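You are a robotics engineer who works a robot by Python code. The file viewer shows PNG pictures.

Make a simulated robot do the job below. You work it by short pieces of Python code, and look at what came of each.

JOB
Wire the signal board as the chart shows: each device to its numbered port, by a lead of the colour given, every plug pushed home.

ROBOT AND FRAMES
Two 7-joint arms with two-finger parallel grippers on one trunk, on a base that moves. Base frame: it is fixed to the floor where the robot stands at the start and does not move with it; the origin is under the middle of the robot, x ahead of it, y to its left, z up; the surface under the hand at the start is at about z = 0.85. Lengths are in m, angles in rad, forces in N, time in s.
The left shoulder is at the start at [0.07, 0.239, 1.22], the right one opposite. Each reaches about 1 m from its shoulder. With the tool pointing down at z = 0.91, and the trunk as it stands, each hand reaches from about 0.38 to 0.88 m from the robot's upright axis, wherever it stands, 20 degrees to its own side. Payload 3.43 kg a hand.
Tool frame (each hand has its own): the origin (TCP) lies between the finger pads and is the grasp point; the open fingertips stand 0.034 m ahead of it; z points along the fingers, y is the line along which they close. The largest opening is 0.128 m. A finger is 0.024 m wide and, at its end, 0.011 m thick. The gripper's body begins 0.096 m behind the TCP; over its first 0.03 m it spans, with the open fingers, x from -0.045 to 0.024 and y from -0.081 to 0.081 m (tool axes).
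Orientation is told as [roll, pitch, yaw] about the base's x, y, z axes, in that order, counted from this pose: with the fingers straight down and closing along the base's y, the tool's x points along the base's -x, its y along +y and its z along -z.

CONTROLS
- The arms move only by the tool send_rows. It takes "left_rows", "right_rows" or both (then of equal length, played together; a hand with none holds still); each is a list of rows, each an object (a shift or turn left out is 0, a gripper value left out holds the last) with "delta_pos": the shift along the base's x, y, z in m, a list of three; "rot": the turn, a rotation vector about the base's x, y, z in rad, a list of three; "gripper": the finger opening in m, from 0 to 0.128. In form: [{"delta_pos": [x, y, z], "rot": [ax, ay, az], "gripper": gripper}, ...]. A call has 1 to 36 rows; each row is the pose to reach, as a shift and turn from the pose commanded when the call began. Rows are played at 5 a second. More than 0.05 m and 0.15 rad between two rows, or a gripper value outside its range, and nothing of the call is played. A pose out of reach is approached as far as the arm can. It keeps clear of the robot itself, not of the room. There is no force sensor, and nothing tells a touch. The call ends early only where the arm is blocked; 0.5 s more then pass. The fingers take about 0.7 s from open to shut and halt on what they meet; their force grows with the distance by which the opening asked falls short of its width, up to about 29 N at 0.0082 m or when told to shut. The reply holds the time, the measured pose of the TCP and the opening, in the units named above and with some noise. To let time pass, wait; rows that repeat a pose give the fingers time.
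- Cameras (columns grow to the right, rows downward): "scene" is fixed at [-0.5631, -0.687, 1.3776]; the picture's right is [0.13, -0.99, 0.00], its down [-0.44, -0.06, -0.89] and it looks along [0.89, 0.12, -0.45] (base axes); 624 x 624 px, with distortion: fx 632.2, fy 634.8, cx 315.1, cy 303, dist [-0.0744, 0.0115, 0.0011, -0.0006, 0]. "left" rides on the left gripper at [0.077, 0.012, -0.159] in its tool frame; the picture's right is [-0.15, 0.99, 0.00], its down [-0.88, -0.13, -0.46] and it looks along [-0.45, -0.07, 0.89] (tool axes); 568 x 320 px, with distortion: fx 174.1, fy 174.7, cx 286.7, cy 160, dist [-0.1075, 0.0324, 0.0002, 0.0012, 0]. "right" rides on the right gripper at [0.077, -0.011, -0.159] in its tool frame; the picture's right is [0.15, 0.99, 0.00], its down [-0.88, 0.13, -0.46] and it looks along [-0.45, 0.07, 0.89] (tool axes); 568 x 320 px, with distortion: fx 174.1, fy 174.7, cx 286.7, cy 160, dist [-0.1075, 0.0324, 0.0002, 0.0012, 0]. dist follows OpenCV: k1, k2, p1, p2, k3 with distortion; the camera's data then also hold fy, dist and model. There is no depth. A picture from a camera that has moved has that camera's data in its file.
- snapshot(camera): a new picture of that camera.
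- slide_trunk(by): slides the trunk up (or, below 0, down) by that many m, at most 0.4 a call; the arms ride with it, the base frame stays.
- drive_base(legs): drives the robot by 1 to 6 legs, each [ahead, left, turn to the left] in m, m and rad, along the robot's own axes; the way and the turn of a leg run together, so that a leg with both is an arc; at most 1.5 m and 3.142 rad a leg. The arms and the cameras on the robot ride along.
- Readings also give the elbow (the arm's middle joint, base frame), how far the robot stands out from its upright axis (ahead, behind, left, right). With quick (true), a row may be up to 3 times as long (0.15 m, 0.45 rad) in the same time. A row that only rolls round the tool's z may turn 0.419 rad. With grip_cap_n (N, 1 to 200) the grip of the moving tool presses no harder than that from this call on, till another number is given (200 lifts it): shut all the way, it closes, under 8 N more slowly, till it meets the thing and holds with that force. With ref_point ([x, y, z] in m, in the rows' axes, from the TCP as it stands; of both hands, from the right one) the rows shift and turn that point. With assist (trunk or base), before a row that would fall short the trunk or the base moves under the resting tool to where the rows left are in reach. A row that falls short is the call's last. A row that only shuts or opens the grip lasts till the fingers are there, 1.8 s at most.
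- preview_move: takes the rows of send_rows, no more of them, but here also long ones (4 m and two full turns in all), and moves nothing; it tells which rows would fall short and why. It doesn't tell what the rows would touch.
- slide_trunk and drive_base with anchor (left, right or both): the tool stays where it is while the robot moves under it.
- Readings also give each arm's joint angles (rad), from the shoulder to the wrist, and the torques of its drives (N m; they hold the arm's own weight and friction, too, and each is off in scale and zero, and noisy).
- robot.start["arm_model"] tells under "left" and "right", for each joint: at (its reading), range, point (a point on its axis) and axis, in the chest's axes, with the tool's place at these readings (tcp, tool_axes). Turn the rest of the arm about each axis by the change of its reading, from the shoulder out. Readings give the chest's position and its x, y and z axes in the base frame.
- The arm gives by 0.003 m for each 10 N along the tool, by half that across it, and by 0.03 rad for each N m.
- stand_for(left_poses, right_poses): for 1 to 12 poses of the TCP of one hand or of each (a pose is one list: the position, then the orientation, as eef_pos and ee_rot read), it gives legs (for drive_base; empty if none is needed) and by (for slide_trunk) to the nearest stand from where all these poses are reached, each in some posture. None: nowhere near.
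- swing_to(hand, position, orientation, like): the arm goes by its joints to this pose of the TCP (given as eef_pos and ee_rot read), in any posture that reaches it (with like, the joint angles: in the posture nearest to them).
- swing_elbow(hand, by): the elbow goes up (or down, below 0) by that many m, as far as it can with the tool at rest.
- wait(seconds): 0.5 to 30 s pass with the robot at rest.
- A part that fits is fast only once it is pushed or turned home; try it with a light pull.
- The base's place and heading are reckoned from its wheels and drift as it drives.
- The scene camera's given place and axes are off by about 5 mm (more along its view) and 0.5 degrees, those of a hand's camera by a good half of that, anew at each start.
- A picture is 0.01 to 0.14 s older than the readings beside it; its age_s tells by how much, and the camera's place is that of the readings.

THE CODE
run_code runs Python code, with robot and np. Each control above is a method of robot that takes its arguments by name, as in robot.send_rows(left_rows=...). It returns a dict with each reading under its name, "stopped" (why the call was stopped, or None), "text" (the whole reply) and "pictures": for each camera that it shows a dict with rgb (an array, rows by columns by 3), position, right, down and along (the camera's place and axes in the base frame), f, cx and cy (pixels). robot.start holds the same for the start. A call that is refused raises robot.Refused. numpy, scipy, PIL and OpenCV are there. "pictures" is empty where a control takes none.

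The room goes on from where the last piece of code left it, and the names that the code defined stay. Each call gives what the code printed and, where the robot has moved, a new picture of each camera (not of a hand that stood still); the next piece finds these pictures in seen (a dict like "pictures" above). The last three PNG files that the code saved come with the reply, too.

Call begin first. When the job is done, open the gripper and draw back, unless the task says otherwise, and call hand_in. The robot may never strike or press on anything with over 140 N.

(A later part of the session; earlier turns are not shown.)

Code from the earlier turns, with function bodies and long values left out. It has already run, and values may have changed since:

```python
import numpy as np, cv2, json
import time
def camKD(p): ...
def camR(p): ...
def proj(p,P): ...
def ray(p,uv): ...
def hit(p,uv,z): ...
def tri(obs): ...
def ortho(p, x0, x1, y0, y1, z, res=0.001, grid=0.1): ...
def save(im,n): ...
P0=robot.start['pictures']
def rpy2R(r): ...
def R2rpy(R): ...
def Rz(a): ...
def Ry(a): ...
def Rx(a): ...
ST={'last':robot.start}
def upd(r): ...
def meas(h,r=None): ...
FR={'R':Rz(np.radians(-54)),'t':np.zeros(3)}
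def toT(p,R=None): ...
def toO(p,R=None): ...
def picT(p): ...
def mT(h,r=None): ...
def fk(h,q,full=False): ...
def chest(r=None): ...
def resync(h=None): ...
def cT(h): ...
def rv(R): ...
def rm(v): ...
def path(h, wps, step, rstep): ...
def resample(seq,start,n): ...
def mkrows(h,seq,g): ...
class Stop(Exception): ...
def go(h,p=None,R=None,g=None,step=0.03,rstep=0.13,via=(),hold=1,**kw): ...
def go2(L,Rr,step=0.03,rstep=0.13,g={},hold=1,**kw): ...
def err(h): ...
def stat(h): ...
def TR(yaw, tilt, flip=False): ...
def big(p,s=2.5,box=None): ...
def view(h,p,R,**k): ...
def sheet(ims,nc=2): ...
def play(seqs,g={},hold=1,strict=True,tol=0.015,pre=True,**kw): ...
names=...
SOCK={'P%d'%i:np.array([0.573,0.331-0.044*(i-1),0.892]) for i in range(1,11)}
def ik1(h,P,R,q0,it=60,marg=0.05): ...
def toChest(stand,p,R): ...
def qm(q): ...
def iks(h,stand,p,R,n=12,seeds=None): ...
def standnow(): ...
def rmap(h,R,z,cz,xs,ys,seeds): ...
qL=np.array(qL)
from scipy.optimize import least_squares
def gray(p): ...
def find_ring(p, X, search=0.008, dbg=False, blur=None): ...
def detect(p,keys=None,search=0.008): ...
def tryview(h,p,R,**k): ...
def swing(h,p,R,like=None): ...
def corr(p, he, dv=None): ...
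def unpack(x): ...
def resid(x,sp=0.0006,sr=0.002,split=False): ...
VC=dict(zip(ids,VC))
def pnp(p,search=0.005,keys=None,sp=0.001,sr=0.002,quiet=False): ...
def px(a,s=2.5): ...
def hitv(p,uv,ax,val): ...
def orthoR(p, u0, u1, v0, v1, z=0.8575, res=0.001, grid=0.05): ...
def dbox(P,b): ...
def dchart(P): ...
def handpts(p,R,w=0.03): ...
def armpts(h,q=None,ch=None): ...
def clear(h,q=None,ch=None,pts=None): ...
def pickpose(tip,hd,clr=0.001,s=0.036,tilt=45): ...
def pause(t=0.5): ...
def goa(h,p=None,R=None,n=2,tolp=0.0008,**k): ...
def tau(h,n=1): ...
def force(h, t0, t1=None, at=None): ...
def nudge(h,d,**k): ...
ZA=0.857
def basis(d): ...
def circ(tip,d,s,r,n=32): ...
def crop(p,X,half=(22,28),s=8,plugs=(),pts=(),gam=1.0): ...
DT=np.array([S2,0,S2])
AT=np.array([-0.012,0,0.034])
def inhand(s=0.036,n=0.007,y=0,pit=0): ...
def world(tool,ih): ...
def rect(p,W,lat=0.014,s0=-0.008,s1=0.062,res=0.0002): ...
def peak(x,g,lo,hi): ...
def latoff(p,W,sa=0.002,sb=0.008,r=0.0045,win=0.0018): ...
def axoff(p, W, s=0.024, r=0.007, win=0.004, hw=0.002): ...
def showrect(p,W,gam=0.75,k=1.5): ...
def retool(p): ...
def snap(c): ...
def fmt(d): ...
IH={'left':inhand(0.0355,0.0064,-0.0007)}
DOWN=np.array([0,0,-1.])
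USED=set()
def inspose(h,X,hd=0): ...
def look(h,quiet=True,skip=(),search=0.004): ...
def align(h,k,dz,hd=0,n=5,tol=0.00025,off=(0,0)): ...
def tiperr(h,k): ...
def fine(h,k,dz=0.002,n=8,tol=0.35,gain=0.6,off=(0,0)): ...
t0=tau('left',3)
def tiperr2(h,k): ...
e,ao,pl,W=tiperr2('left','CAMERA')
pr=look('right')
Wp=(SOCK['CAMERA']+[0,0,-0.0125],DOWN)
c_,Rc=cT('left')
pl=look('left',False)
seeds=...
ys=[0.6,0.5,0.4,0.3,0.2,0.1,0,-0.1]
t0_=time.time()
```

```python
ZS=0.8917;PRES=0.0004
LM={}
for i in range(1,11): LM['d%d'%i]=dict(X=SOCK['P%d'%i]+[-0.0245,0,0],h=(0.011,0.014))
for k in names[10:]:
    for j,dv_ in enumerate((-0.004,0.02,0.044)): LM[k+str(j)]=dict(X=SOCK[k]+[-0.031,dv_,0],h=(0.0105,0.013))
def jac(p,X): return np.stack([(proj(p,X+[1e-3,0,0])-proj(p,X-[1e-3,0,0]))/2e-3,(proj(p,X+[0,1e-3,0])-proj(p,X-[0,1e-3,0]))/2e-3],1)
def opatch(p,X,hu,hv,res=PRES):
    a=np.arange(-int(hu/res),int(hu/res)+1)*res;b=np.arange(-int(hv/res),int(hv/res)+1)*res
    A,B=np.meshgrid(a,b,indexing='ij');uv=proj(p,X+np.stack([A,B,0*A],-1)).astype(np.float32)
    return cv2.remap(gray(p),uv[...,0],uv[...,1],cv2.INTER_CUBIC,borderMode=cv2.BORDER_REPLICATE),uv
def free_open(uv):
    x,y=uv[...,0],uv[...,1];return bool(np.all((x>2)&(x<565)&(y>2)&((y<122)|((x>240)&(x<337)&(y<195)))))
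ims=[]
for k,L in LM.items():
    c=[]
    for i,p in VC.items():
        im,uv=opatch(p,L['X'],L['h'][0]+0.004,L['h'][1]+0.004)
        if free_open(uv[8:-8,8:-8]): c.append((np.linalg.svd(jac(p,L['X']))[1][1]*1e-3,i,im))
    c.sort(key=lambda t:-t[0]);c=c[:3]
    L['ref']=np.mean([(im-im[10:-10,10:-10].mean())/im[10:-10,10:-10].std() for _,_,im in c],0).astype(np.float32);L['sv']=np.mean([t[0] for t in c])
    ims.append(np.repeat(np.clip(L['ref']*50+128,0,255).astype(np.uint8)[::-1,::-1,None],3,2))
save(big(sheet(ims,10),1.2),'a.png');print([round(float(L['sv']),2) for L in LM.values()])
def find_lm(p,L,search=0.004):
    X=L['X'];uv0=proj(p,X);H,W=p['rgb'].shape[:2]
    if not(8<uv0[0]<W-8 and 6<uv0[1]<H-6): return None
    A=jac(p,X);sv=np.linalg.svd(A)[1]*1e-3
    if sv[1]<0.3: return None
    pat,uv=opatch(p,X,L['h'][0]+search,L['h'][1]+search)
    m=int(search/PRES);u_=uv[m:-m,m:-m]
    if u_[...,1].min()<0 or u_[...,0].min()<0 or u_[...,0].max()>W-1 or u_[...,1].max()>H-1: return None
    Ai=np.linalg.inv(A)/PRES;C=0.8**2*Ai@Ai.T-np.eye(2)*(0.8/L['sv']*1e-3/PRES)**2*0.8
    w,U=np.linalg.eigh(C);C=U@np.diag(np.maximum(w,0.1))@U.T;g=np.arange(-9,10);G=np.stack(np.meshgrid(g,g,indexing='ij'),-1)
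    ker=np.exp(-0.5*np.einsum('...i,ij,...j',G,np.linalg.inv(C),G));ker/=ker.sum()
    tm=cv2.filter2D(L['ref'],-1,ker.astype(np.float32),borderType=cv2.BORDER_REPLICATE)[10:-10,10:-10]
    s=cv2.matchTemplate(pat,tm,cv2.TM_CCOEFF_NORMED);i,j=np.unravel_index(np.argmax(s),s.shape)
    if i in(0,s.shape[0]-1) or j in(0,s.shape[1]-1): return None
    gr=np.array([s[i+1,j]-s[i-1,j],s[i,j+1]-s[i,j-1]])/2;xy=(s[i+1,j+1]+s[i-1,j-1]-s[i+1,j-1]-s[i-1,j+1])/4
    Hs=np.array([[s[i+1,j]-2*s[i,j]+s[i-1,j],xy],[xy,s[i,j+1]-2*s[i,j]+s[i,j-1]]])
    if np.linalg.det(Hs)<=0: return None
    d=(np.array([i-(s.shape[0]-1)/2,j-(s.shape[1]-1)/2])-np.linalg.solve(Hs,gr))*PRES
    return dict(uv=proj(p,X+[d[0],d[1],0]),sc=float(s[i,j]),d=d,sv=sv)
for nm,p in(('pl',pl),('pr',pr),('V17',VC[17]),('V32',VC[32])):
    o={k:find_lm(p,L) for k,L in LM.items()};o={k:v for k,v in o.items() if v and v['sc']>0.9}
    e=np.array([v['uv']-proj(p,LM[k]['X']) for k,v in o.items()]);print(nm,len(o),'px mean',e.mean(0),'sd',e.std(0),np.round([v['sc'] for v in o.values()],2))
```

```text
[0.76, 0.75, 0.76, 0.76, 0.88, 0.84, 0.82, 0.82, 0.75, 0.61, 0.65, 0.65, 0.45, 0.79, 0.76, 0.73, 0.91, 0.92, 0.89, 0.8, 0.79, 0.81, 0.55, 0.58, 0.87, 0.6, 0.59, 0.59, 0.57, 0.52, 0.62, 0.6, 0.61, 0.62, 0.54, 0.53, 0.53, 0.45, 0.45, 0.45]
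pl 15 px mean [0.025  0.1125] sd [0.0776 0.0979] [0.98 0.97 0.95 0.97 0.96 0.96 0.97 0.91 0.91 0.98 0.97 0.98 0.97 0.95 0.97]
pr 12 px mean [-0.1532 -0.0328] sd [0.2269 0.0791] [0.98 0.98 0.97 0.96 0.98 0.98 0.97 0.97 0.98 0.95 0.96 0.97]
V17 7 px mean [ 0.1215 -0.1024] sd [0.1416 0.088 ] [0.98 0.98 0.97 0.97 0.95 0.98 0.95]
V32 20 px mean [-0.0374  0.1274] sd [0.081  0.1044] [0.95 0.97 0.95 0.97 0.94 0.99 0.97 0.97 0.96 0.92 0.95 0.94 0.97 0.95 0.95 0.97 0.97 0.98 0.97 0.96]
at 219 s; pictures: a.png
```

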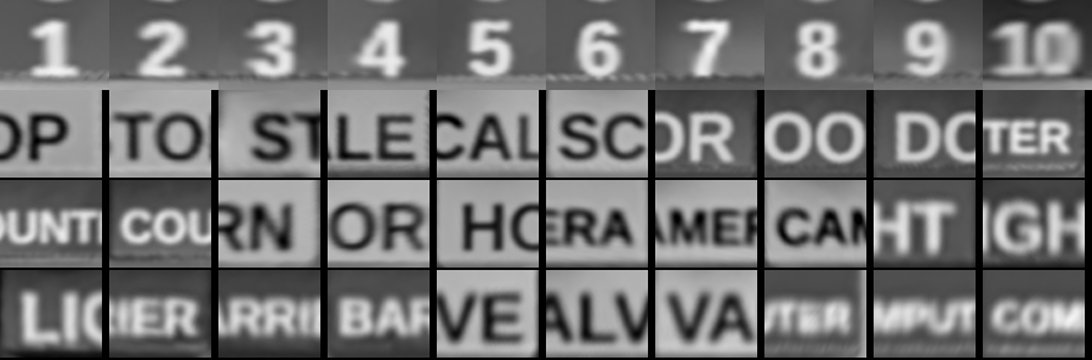

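```python
for k,L in LM.items():
    obs=[]
    for i,p in VC.items():
        o=find_lm(p,L)
        if o and o['sc']>0.92: obs.append((p,o['uv']))
    f=lambda X:np.r_[np.concatenate([(proj(p,X)-uv)/0.1 for p,uv in obs]),(X-L['X'])/0.0007]
    o=least_squares(f,L['X'],loss='soft_l1',x_scale=1e-3);L['X3']=o.x;L['n']=len(obs)
D_=np.array([L['X3']-L['X'] for L in LM.values()])*1e3;print(D_.mean(0),D_.std(0),min(L['n'] for L in LM.values()))
def feats(p,search,keys):
    det=detect(p,keys,search) if keys else {}
    X=[SOCK[k] for k in det];U=[d['uv'] for d in det.values()];Sg=[0.07]*len(det)
    for k,L in LM.items():
        o=find_lm(p,L,search)
        if o and o['sc']>0.92: X.append(L['X3']);U.append(o['uv']);Sg.append(0.12);det[k]=o
    return det,np.array(X),np.array(U),np.array(Sg)
def pnp(p,search=0.004,keys=None,sp=0.001,sr=0.002,quiet=False):
    det,Sx,U,Sg=feats(p,search,list(SOCK) if keys is None else keys)
    if len(det)<3:
        if not quiet: print('pnp: only',len(det))
        q=dict(p);q['dv']=np.zeros(6);q['det']={};return q
    pr_=np.r_[np.ones(3)*sr,np.ones(3)*sp]
    f=lambda d: np.r_[((proj(corr(p,np.zeros(6),d),Sx)-U)/Sg[:,None]).ravel(),d/pr_]
    o=least_squares(f,np.zeros(6),loss='soft_l1',x_scale=1e-3);o=least_squares(f,o.x,loss='cauchy',f_scale=2,x_scale=1e-3)
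    q=corr(p,np.zeros(6),o.x);q['dv']=o.x;q['det']=det;q['med']=np.median(np.abs(o.fun[:-6]))
    if 'tool' in p: q['tool']=(p['tool'][0]+o.x[3:],rm(o.x[:3])@p['tool'][1])
    if not quiet: print('pnp',p['cam'],len(det),'med %.2f'%q['med'],'dv',np.round(o.x*1e3,1))
    return q
def reloc(h,search=0.012,quiet=False):
    p=snap(h);ks=[k for k in SOCK if k not in USED]
    q=pnp(p,search,ks,sp=np.array([0.01,0.01,0.001]),sr=np.array([0.002,0.002,0.015]),quiet=quiet)
    if len(q['det'])<5 or q['med']>1.5: print('reloc failed');return None
    c=p['tool'][0];D=Rz(q['dv'][2]);s=np.r_[q['dv'][3:5],0]
    # X_new = c + D (X_old - c) + s
    Rn=FR['R']@D.T;FR['t']=FR['t']+FR['R']@c-Rn@(c+s);FR['R']=Rn
    return q
def drive_to(u,v,hd=0,anchor=None):
    s=standnow();d=Rz(-np.radians(s[2]))@[u-s[0],v-s[1],0];a=np.radians(hd-s[2]);legs=[]
    if np.hypot(d[0],d[1])>0.005: legs.append([float(d[0]),float(d[1]),0.0])
    if abs(a)>0.02: legs.append([0.0,0.0,float(a)])
    if not legs: return
    r=upd(robot.drive_base(legs=legs,**({'anchor':anchor} if anchor else {})));odd=[l for l in r['text'].split('\n') if 'short' in l or 'bump' in l]
    pause();resync();print('stand',standnow(),r['stopped'] or '',odd or '')
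    return r
def trunk_to(z,anchor=None):
    by=z-ST['last']['chest position'][2]
    if abs(by)<0.01: return
    r=upd(robot.slide_trunk(by=float(by),**({'anchor':anchor} if anchor else {})));pause();resync()
    if r['stopped']: print(r['stopped'])
pl=look('left',False);pr=look('right',False)
trunk_to(1.40);drive_to(0.04,0.2)
go('left',[0.5,0.40,1.05],TR(0,-20),g=0.06);pause();stat('left');print(clear('left'))
q=reloc('left');pl=look('left',False);print(FR)
save(orthoR(pl,0.44,0.62,0.34,0.48,z=ZA,res=0.0003,grid=0.01),'a.png')
```

```text
[ 0.0819 -0.0443 -0.2246] [0.0778 0.1196 0.0899] 6
pnp left 20 med 0.49 dv [-2.7 -0.3 -0.8 -1.   1.3 -0. ]
pnp: only 0
stand [ 0.0396  0.1993 -0.2591  1.3996]  
left p [0.5004 0.4003 1.0481] z [-0.342   0.0022 -0.9397] x [-0.9397  0.0033  0.342 ] w 0.0606 err [ 0.4  0.3 -1.9] [ 0.001 -0.    -0.004] q [1.271, 0.747, -1.524, 1.97, -1.51, 1.628, -1.911] elb [0.4363 0.7083 1.3007]
{}
pnp left 36 med 0.39 dv [-0.1  0.7  1.9  1.8  2.9 -0.1]
pnp left 36 med 0.36 dv [ 0.   0.6 -0.  -0.  -0.  -0. ]
{'R': array([[ 0.5863,  0.8101,  0.    ],
       [-0.8101,  0.5863,  0.    ],
       [ 0.    ,  0.    ,  1.    ]]), 't': array([-0.0031,  0.0009,  0.    ])}
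at 229 s; pictures: scene, right, left, a.png
```

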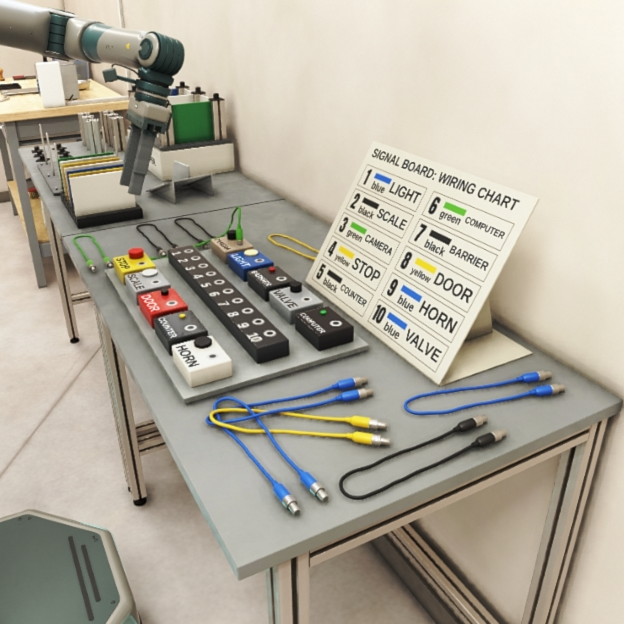

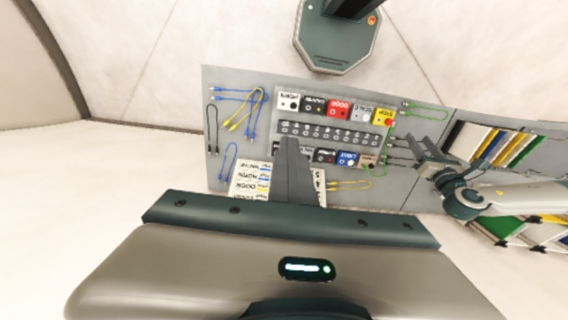

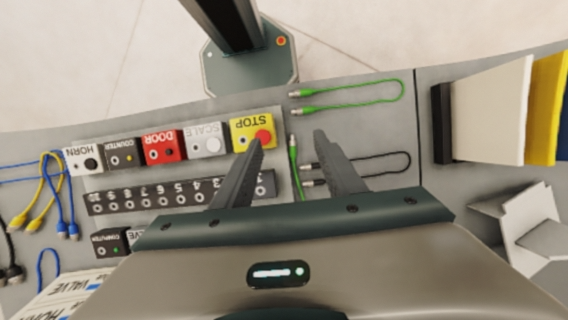

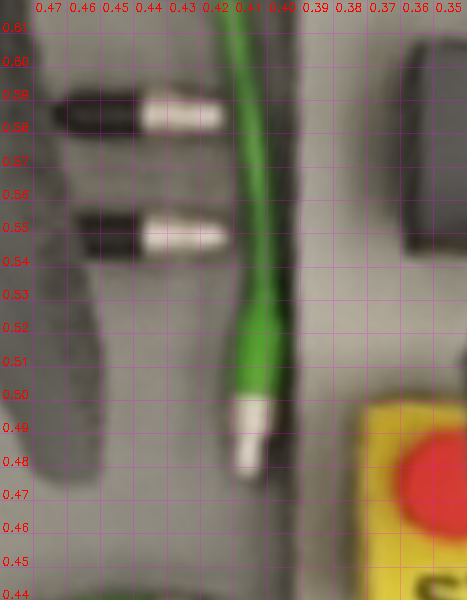

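```python
def touchdown(h,maxd=0.02,step=0.001,Fth=2.0,at=AT,verbose=False):
    nudge(h,[0,0,-step]);t0=tau(h,2);n=0
    while n*step<maxd:
        nudge(h,[0,0,-step]);n+=1;F=force(h,t0,tau(h,2),at);m,Rm=mT(h);A=m+Rm@at
        if verbose: print('  z %.4f'%A[2],np.round(F,1))
        if F[2]<-Fth: break
    print('touch z %.4f'%A[2],np.round(F,1),'err',err(h)[0]);return A,F,t0
p,R=pickpose([0.477,0.4045],179,clr=0.018)
go('left',p+[0,0,0.06],R,g=0.024,step=0.02);stat('left');print(clear('left'))
goa('left',p,R,step=0.012);stat('left');print(clear('left'))
pl=look('left',False)
save(np.hstack([big(pl,4,(220,80,360,210)),orthoR(pl,0.44,0.596,0.34,0.48,z=ZA,res=0.0003,grid=0.01)[:520]]),'a.png')
```

```text
left p [0.5278 0.4044 0.958 ] z [-0.7074  0.0121 -0.7067] x [-0.7066  0.011   0.7075] w 0.0244 err [-0.7  0.8 -2.5] [0.001 0.001 0.001] q [1.145, 0.524, -1.597, 1.353, -1.306, 1.791, -2.297] elb [0.4696 0.627  1.2408]
{'board': 0.085}
left p [0.5269 0.4033 0.8998] z [-0.7081  0.0157 -0.706 ] x [-0.7059  0.0096  0.7082] w 0.0244 err [0. 0. 0.] [0. 0. 0.] q [1.073, 0.469, -1.618, 1.218, -1.367, 1.744, -2.389] elb [0.4608 0.6081 1.2081]
{'table': 0.085, 'board': 0.025}
pnp left 21 med 0.78 dv [ 1.4  0.8 -0.1 -0.6  0.2 -0.7]
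at 234 s; pictures: scene, left, a.png
```

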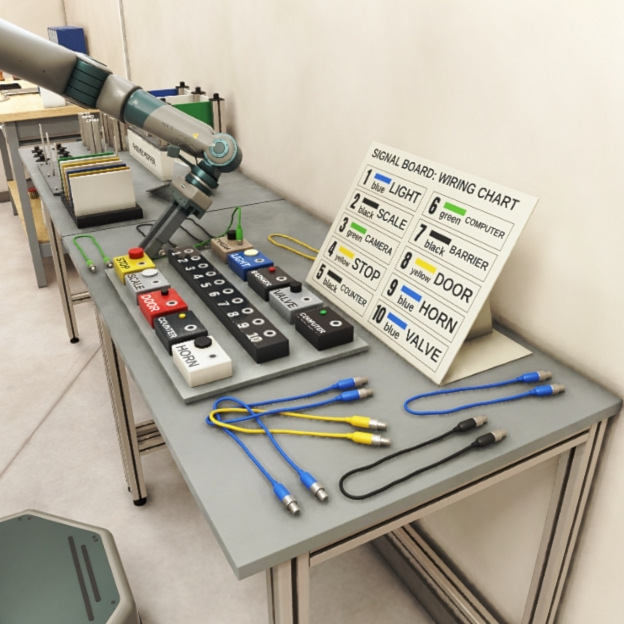

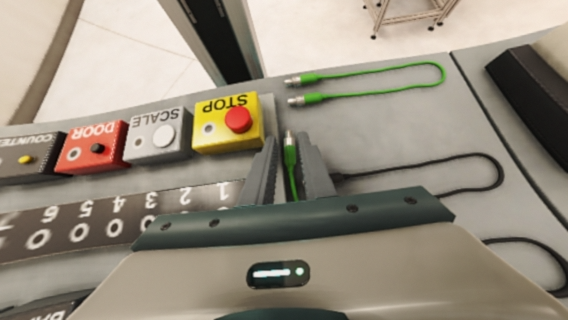

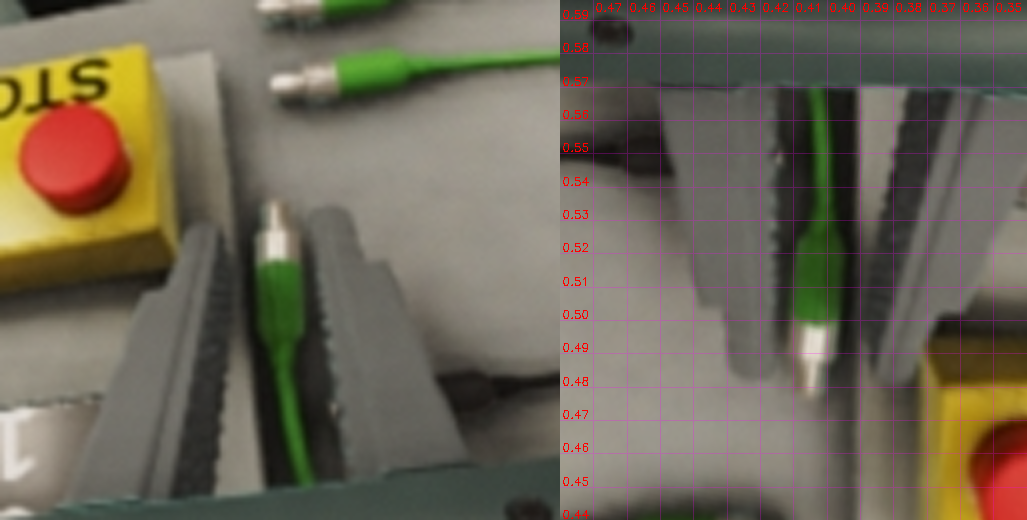

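```python
A,F,t0=touchdown('left',maxd=0.014)
nudge('left',[0,0,0.0022])
nudge('left',[0,0.0135,0],step=0.003);pause();print(force('left',t0));stat('left')
pl=look('left',False)
save(np.hstack([big(pl,4,(220,80,360,210)),orthoR(pl,0.44,0.596,0.34,0.48,z=ZA,res=0.0003,grid=0.01)[:520]]),'a.png')
```

```text
touch z 0.8618 [-0.1 -0.5 -3.3] err [2.2 0.9 1.5]
[-0.9933  1.3634 -2.1107]
left p [0.5282 0.4169 0.8943] z [-0.7089  0.0104 -0.7053] x [-0.7052  0.0103  0.7089] w 0.0245 err [ 1.3  0.1 -0.7] [-0.004  0.001  0.003] q [1.068, 0.483, -1.62, 1.201, -1.372, 1.744, -2.421] elb [0.4605 0.6139 1.2092]
pnp left 21 med 1.01 dv [ 0.7  1.3 -0.1 -0.5 -0.7 -0.4]
at 243 s; pictures: scene, left, a.png
```

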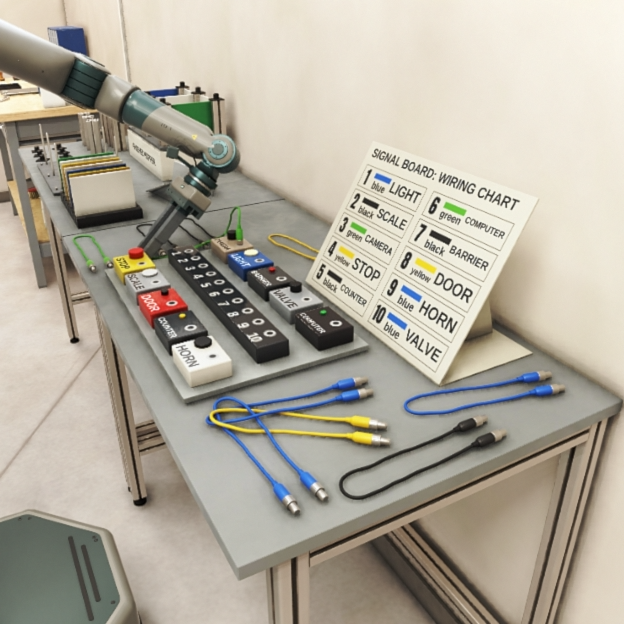

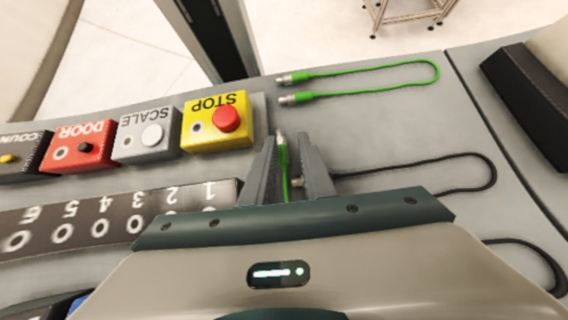

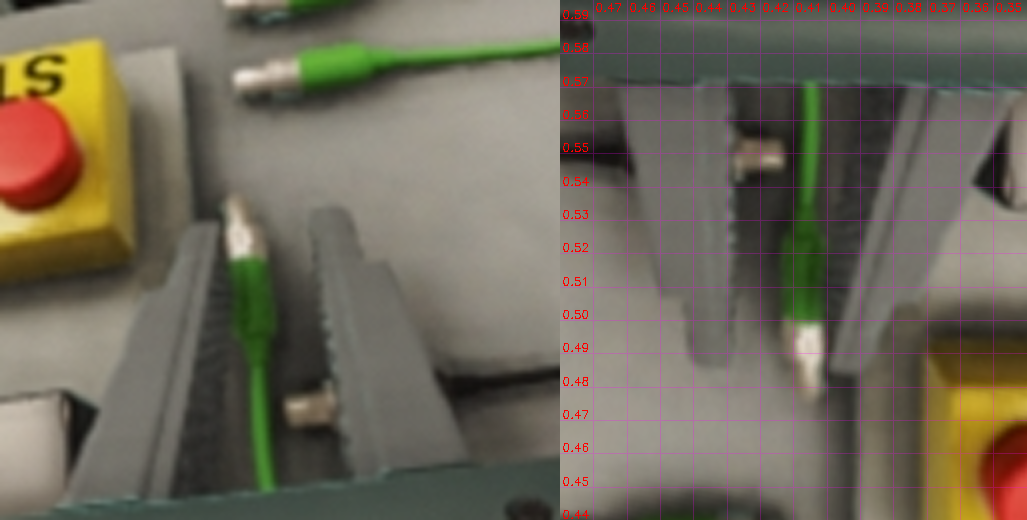

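```python
nudge('left',[0,-0.001,0.002]);nudge('left',[0,-0.001,0])
print(look('left')['tool'][0])
A,F,t0=touchdown('left',maxd=0.018,Fth=4,verbose=True)
pl=look('left',False)
save(np.hstack([big(pl,4,(220,80,360,210)),orthoR(pl,0.44,0.596,0.34,0.48,z=ZA,res=0.0003,grid=0.01)[:520]]),'a.png')
```

```text
[0.5287 0.4141 0.8971]
  z 0.8619 [0.4 0.  0.9]
  z 0.8624 [-0.3 -0.1  0.2]
  z 0.8614 [ 0.2 -1.1 -2.5]
  z 0.8614 [ 1.  -1.1 -4.4]
touch z 0.8614 [ 1.  -1.1 -4.4] err [1.7 1.6 1.8]
pnp left 20 med 0.84 dv [-0.1  2.3 -0.8 -0.  -1.3 -1.4]
at 252 s; pictures: scene, a.png
```

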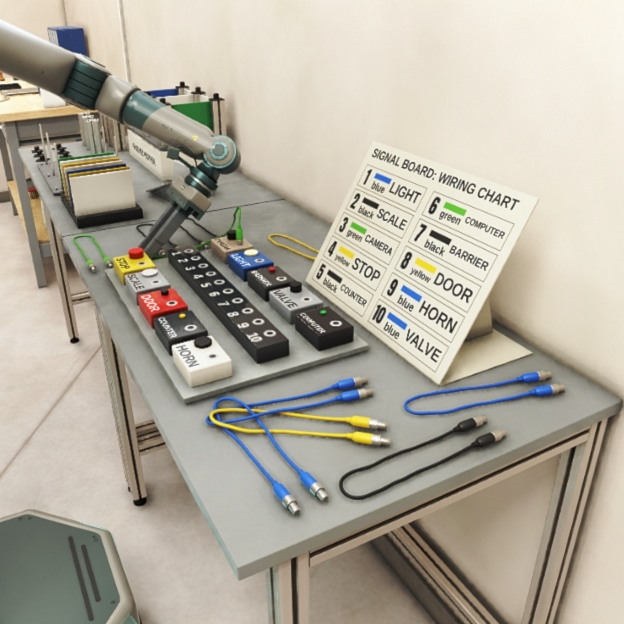

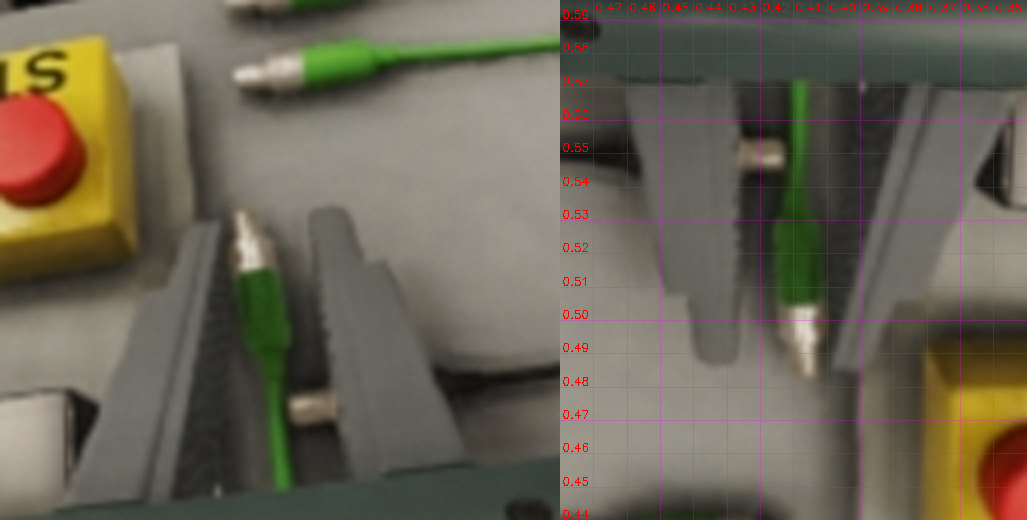

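```python
nudge('left',[0,0,0.002]);nudge('left',[0.003,0.005,0],step=0.002)
print(look('left')['tool'][0])
A,F,t0=touchdown('left',maxd=0.018,Fth=3,verbose=True)
pl=look('left',False)
save(np.hstack([big(pl,4,(220,80,360,210)),orthoR(pl,0.44,0.596,0.34,0.48,z=ZA,res=0.0003,grid=0.01)[:520]]),'a.png')
```

```text
[0.5312 0.4183 0.8939]
  z 0.8591 [-0.1  0.2 -0.9]
  z 0.8586 [-0.5  0.5 -1.8]
  z 0.8594 [-0.1 -0.1 -0.7]
  z 0.8567 [-0.8 -0.2 -1.7]
  z 0.8558 [-0.  -0.2  0.2]
  z 0.8557 [-0.2 -0.3 -0.6]
  z 0.8530 [-0.3 -0.1 -0.8]
  z 0.8531 [-0.3  0.1 -0.3]
  z 0.8517 [-0.3  0.1 -0.9]
  z 0.8500 [ 0.  -0.1 -0.3]
  z 0.8500 [ 0.2 -0.4 -2.9]
  z 0.8500 [ 1.  -0.7 -5.9]
touch z 0.8500 [ 1.  -0.7 -5.9] err [1.9 0.1 1.4]
pnp left 15 med 0.72 dv [ 1.5  1.2 -0.1 -1.1 -1.9 -0.7]
at 269 s; pictures: scene, left, a.png
```

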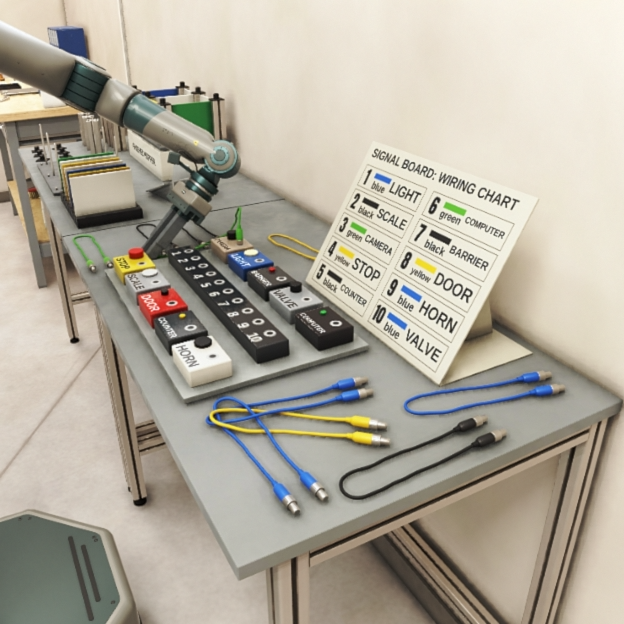

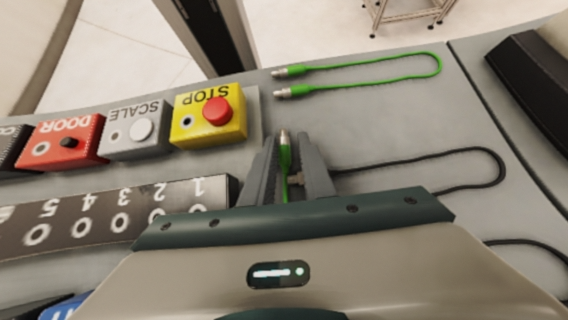

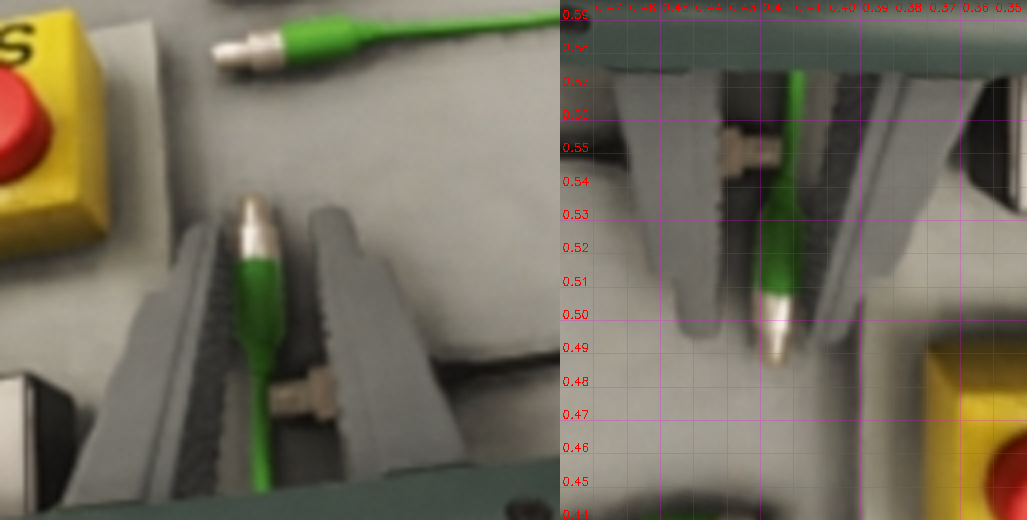

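```python
YOFF={'left':-0.00055,'right':0.0}
def meas_s(h,p=None,s0=0.036,n=0.0067,y=None,win=0.006):
    p=p or snap(h);W=world(p['tool'],inhand(s0,n,YOFF[h] if y is None else y));o,g=axoff(p,W,win=win)
    return s0-o*1e-3,g
nudge('left',[0,0,0.0025]);s_,g_=meas_s('left',y=-0.003);print(s_,g_)
d=mT('left')[1]@DT;nudge('left',d*(s_-0.036)*[1,1,0]);print(meas_s('left',y=-0.003));m,Rm=mT('left');print(m+Rm@AT)
go('left',g=0.016,hold=2);go('left',g=0.0,hold=2);print(ST['last']['left_width'])
b=snap('left');print(meas_s('left',b))
nudge('left',[0,0.005,0.04],step=0.01);pause();print(ST['last']['left_width'])
c=snap('left');s_,g_=meas_s('left',c);print(s_,g_);IH['left']=inhand(s_,0.0067,YOFF['left'])
save(np.hstack([showrect(x,world(x['tool'],IH['left'])) for x in(b,c)]),'a.png')
```

```text
0.029719999999999996 42
(np.float64(0.034609999999999995), 76)
[0.5217 0.4197 0.8509]
0.0126
(np.float64(0.03456), 76)
0.0126
0.03458 69
at 275 s; pictures: scene, left, a.png
```

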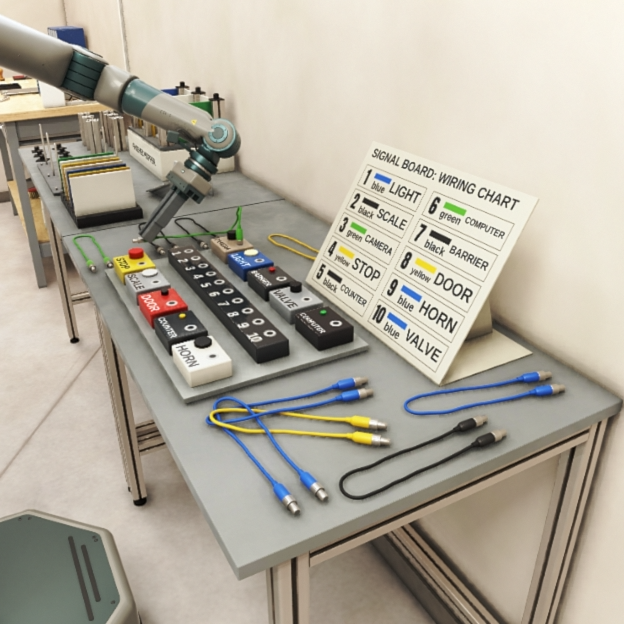

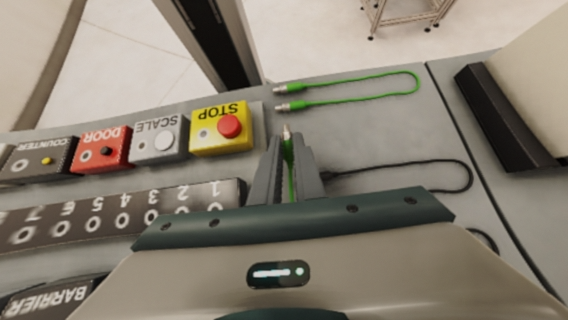

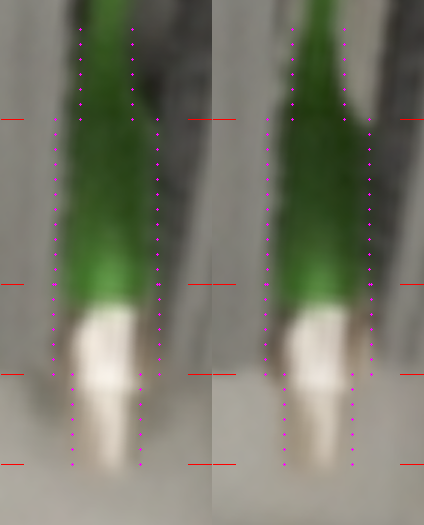

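```python
IH['left']=inhand(s_,0.0062,YOFF['left'])
go('left',[0.52,0.40,1.0],TR(0,0),step=0.015,rstep=0.08,via=[(cT('left')[0]+[0,0,0.03],cT('left')[1])])
drive_to(-0.14,0.1,anchor='left');trunk_to(1.26,anchor='left');stat('left')
p,R=inspose('left',SOCK['P3']+[0,0,0.035]);go('left',p,R,step=0.015,rstep=0.08);pause();stat('left')
reloc('left');pl=look('left',False);W=world(pl['tool'],IH['left']);print(fmt(latoff(pl,W)),axoff(pl,W))
s2=snap('scene');save(big(s2,4,(100,150,320,330)),'a.png')
```

```text
stand [-0.1376  0.1051  0.1356  1.3998]  
left p [0.5237 0.4048 1.0002] z [ 0.003 -0.006 -1.   ] x [-1.     -0.0024 -0.003 ] w 0.0126 err [0. 0. 0.] [0. 0. 0.] q [1.473, 0.785, -1.475, 1.583, -1.639, 1.59, -2.344] elb [0.2571 0.6251 1.2333]
left p [0.5506 0.2405 0.9773] z [ 0.7104  0.001  -0.7038] x [-0.7038 -0.001  -0.7104] w 0.0126 err [-1.6 -0.7  0.5] [ 0.    -0.005  0.001] q [1.312, 0.62, -1.562, 2.012, -2.611, 1.421, -1.663] elb [0.2901 0.568  1.1691]
pnp left 18 med 0.35 dv [-0.6  0.3  0.8 -1.4 -4.   1.2]
pnp left 18 med 0.36 dv [-0.8  0.4 -0.1  0.   0.   1.2]
(c 0.42 w 8.2 g (97, 75)) (np.float64(-0.03), 31)
at 290 s; pictures: scene, right, left, a.png
```

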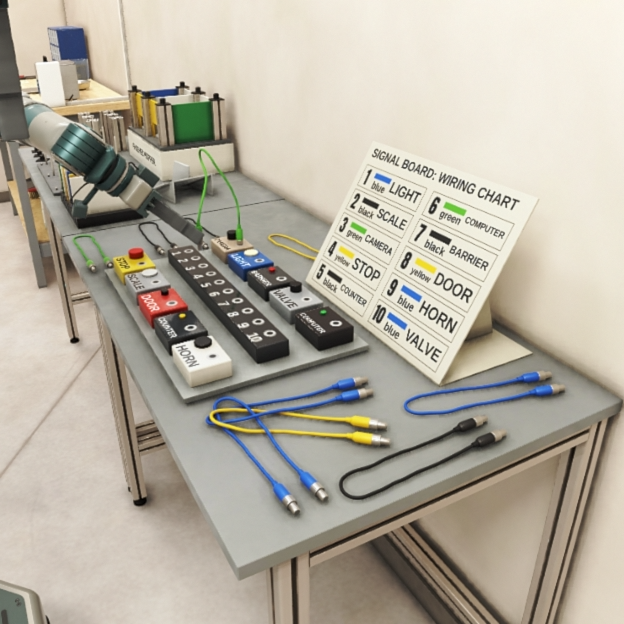

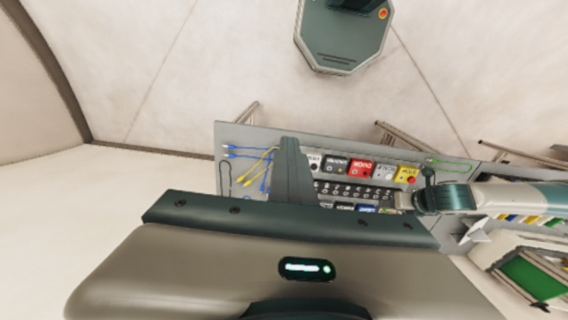

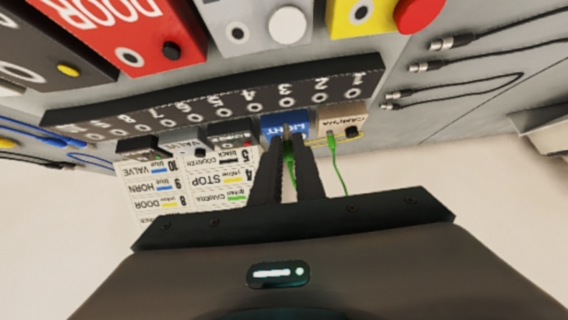

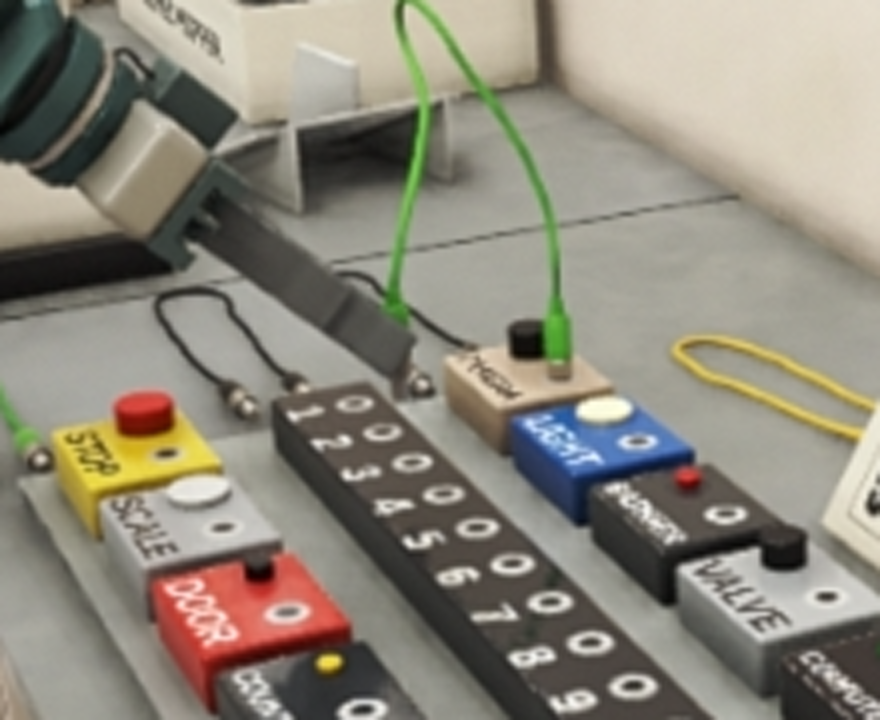

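```python
def push(h,k,t0,Fmax=22):
    # returns 'home', 'miss' or 'stuck'
    log=[];res='stuck'
    for i in range(22):
        e0=log[-1][0] if log else None
        st=0.0015 if (e0 is None or e0[2]>-2.5) else 0.003
        dxy=[0,0]
        nudge(h,[dxy[0],dxy[1],-st]);F=force(h,t0,tau(h,2),IH[h][0]);e,ao,p,W=tiperr2(h,k);log.append((e,F,ao))
        if e[2]>-2.0 and F[2]<-5.5: res='miss';break
        if e[2]<-11.6 and F[2]<-15: res='home';break
        if F[2]<-Fmax or e[2]<-15: break
    print('  push',k,res,' | '.join('%.1f,%.1f,%.1f F%.0f'%(*e,-F[2]) for e,F,ao in log),'slip',log[0][2][0],log[-1][2][0])
    return res,log
def relieve(h,k,t0,pull=True):
    F=force(h,t0,tau(h,2),IH[h][0]);nudge(h,[0,0,max(0,(-F[2]-5)/2200.)],step=0.005)
    for i in range(9):
        nudge(h,[0,0,0.001]);F=force(h,t0,tau(h,2),IH[h][0])
        if F[2]>(3 if pull else -2): break
    e,ao,p,W=tiperr2(h,k);print('  pull',np.round(F,1),e,ao[0])
    if pull: nudge(h,[0,0,-0.0022])
    return e
def hover(h,k,hd=0,dz=0.012):
    X=SOCK[k]+[0,0,dz];pt,Rt=inspose(h,X,hd)
    p=look(h);tip,d=world(p['tool'],IH[h]);e=X-tip;D=Rt@p['tool'][1].T;c,Rc=cT(h)
    go(h,c+e-(D@Rc@IH[h][0]-Rc@IH[h][0]),D@Rc,step=0.012);pause()
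    p=look(h,skip=[k]);W=world(p['tool'],IH[h]);lo=latoff(p,W);print('  hover',k,'n',len(p['det']),np.round((W[0]-SOCK[k])*1e3,1),'d',W[1],fmt(lo),axoff(p,W));return p,W,lo
def insert(h,k,off=(0,0)):
    e=fine(h,k,off=off);t0=tau(h,3);ST['t0']=t0
    res,log=push(h,k,t0)
    if res=='home':
        e=relieve(h,k,t0)
        if e[2]>-11.5: res='loose'
    elif res=='miss': nudge(h,[0,0,0.006],step=0.003)
    print('insert',k,res);return res
def release(h,k,back=0.05,w=0.023):
    go(h,g=w,hold=3);c_,Rc=cT(h);go(h,c_-back*Rc[:,2],step=0.012);pause();USED.add(k)
    p=look(h);Wp=(SOCK[k]+[0,0,-0.0125],DOWN);print('seated',k,axoff(p,Wp),len(p['det']));return p,Wp
p,W,lo=hover('left','P3');save(showrect(p,W),'a.png')
res=insert('left','P3')
```

```text
hover P3 n 16 [ 1.1  0.6 12.2] d [-0.0034  0.0025 -1.    ] (c 1.30 w 8.2 g (9, 12)) (np.float64(0.09), 26)
  fine [ 1.11  0.56 10.22]
  fine [ 0.87 -0.21  0.03]
  fine [ 0.16  0.27 -0.09]
  push P3 home 0.3,0.2,0.9 F1 | 0.5,0.1,-1.3 F1 | 1.1,-0.3,-2.2 F1 | 1.0,-0.3,-2.7 F2 | 1.2,-0.3,-6.1 F2 | 1.2,-0.3,-7.4 F7 | 1.2,-0.3,-8.6 F10 | 1.1,-0.3,-12.6 F7 | 1.0,-0.3,-12.6 F13 | 1.2,-0.3,-12.8 F16 slip 0.16 0.02
  pull [-4.8  1.5  4.5] [  0.89  -0.23 -12.56] 0.16
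insert P3 home
at 316 s; pictures: scene, left, a.png
```

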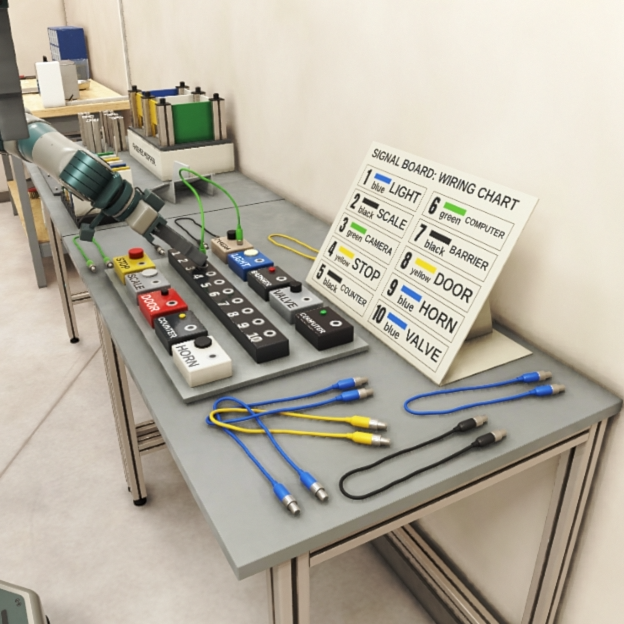

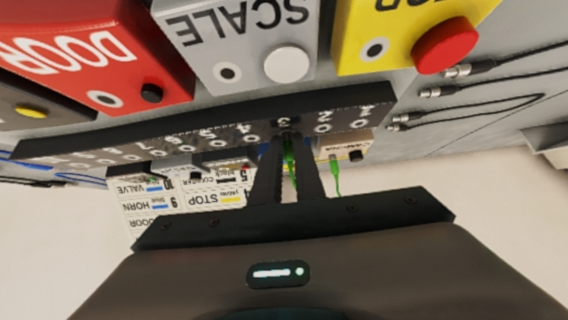

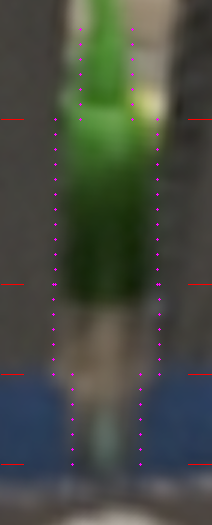

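```python
p,Wp=release('left','P3')
c_,Rc=cT('left');go('left',c_+[-0.08,0.0,0.06]);pause()
s2=snap('scene');pl=look('left',False)
save(np.hstack([big(s2,4,(100,150,320,330)),np.pad(crop(p,SOCK['P3']+[0,0,0.015],plugs=[Wp],gam=0.7),((0,272),(0,0),(0,0)))]),'a.png')
```

```text
seated P3 (np.float64(-1.78), 21) 21
pnp left 20 med 0.41 dv [-0.7 -0.9 -1.4 -0.   1.5  0.3]
at 321 s; pictures: scene, left, a.png
```

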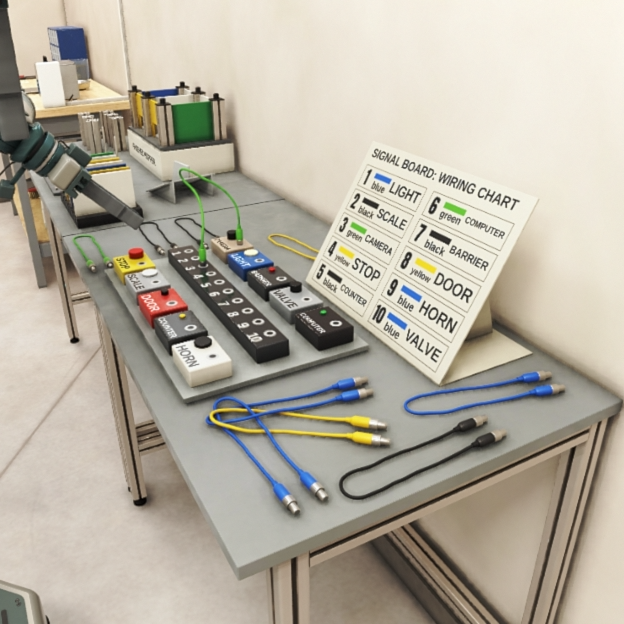

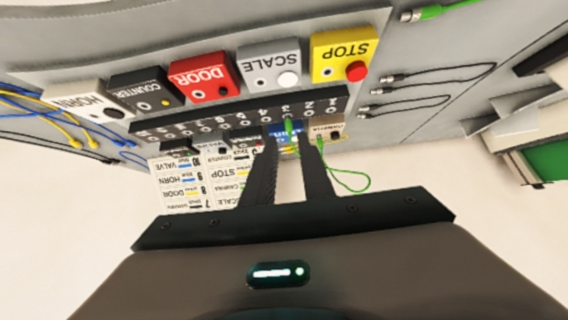

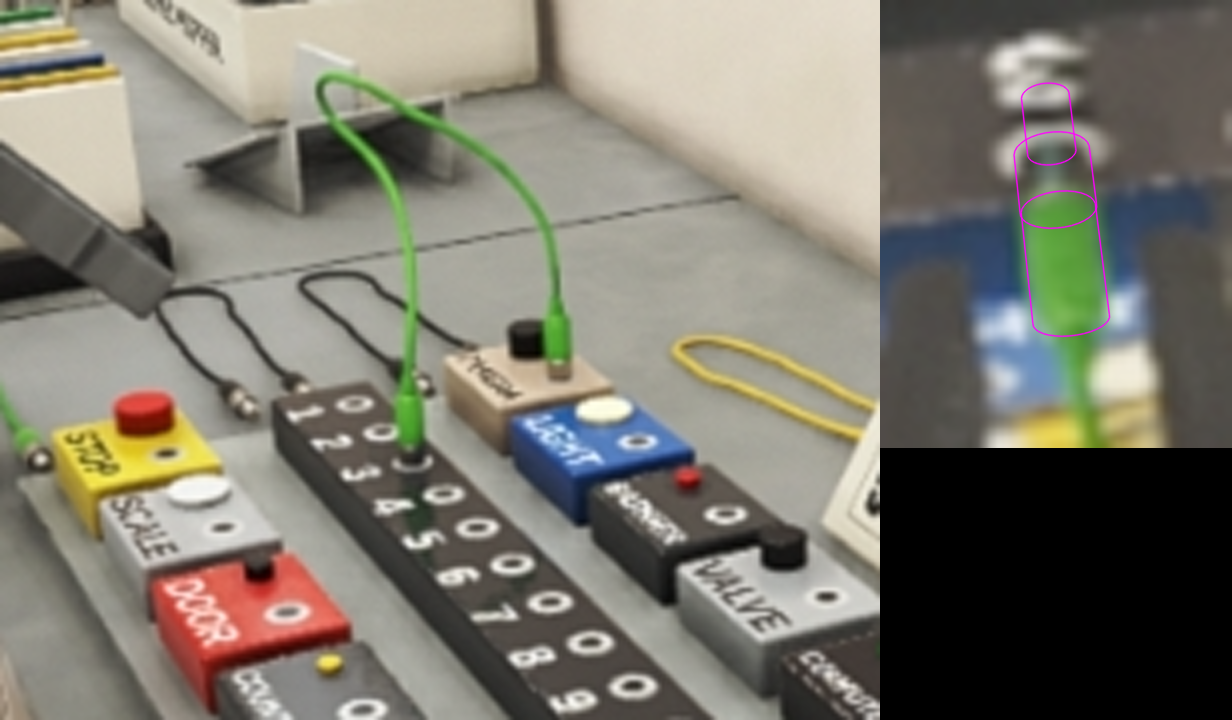

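```python
go('left',[0.33,0.3,1.15],TR(0,0),via=[(cT('left')[0]+[-0.06,0,0.05],cT('left')[1])])
drive_to(-0.14,-0.1)
go('right',[0.50,-0.2,0.99],TR(0,10),g=0.128);pause();reloc('right');pr=look('right',False)
go('right',[0.52,-0.19,0.93],TR(0,25));pause();pr2=look('right',False)
save(np.hstack([orthoR(pr,0.38,0.78,-0.43,-0.1,z=0.854,res=0.0005),orthoR(pr2,0.39,0.55,-0.27,-0.12,z=0.854,res=0.0002,grid=0)[:800]]),'a.png')
save(big(P0['scene'],8,(195,385,295,445)),'b.png')
```

```text
Traceback (most recent call last):
  File "code43", line 2, in <module>
    go('left',[0.33,0.3,1.15],TR(0,0),via=[(cT('left')[0]+[-0.06,0,0.05],cT('left')[1])])
    ~~^^^^^^^^^^^^^^^^^^^^^^^^^^^^^^^^^^^^^^^^^^^^^^^^^^^^^^^^^^^^^^^^^^^^^^^^^^^^^^^^^^^
  File "code5", line 60, in go
    return play({h:path(h,list(via)+[(p,R)],step,rstep)},{h:g},hold,**kw)
  File "code8", line 17, in play
    if 'fall short' in pv['text']: raise Stop('PREVIEW (rows %d..%d of %d) '%(i,j,n)+pv['text'])
                                   ^^^^^^^^^^^^^^^^^^^^^^^^^^^^^^^^^^^^^^^^^^^^^^^^^^^^^^^^^^^^^
Stop: PREVIEW (rows 0..11 of 11) left hand would fall short: row 3, 4 (row 3: joint 4 at its end (1 is at the shoulder); short by 0.019 m and 0.0 rad; another posture of the arm reaches the last pose; with assist the robot looks for a place from which the rows are in reach)
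at 321 s; pictures: scene
```

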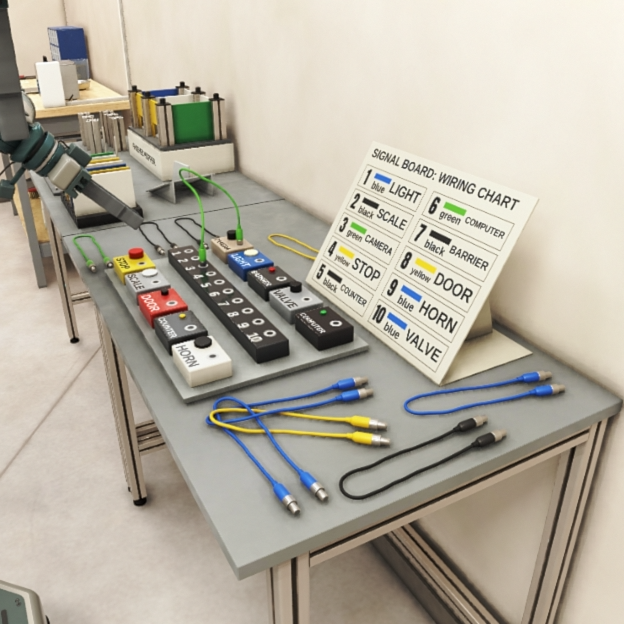

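```python
go('left',[0.33,0.3,1.15],TR(0,0))
drive_to(-0.14,-0.1)
go('right',[0.50,-0.2,0.99],TR(0,10),g=0.128);pause();reloc('right');pr=look('right',False)
go('right',[0.52,-0.2,0.94],TR(0,25));pause();pr2=look('right',False)
save(np.hstack([orthoR(pr,0.38,0.78,-0.43,-0.1,z=0.854,res=0.0005)[:800],orthoR(pr2,0.39,0.55,-0.27,-0.12,z=0.854,res=0.0002,grid=0)[:800]]),'a.png')
save(big(P0['scene'],8,(195,385,295,445)),'b.png')
```

```text
stand [-0.1442 -0.0973 -0.3888  1.2598]  
pnp right 21 med 0.45 dv [-0.8 -1.8 -1.8 -1.5 -0.7  1.1]
pnp right 21 med 0.42 dv [-0.8 -1.9  0.   0.   0.   1.1]
pnp right 9 med 0.41 dv [ 1.  -1.   0.1  0.1  0.1 -0.7]
at 332 s; pictures: scene, right, left, a.png, b.png
```

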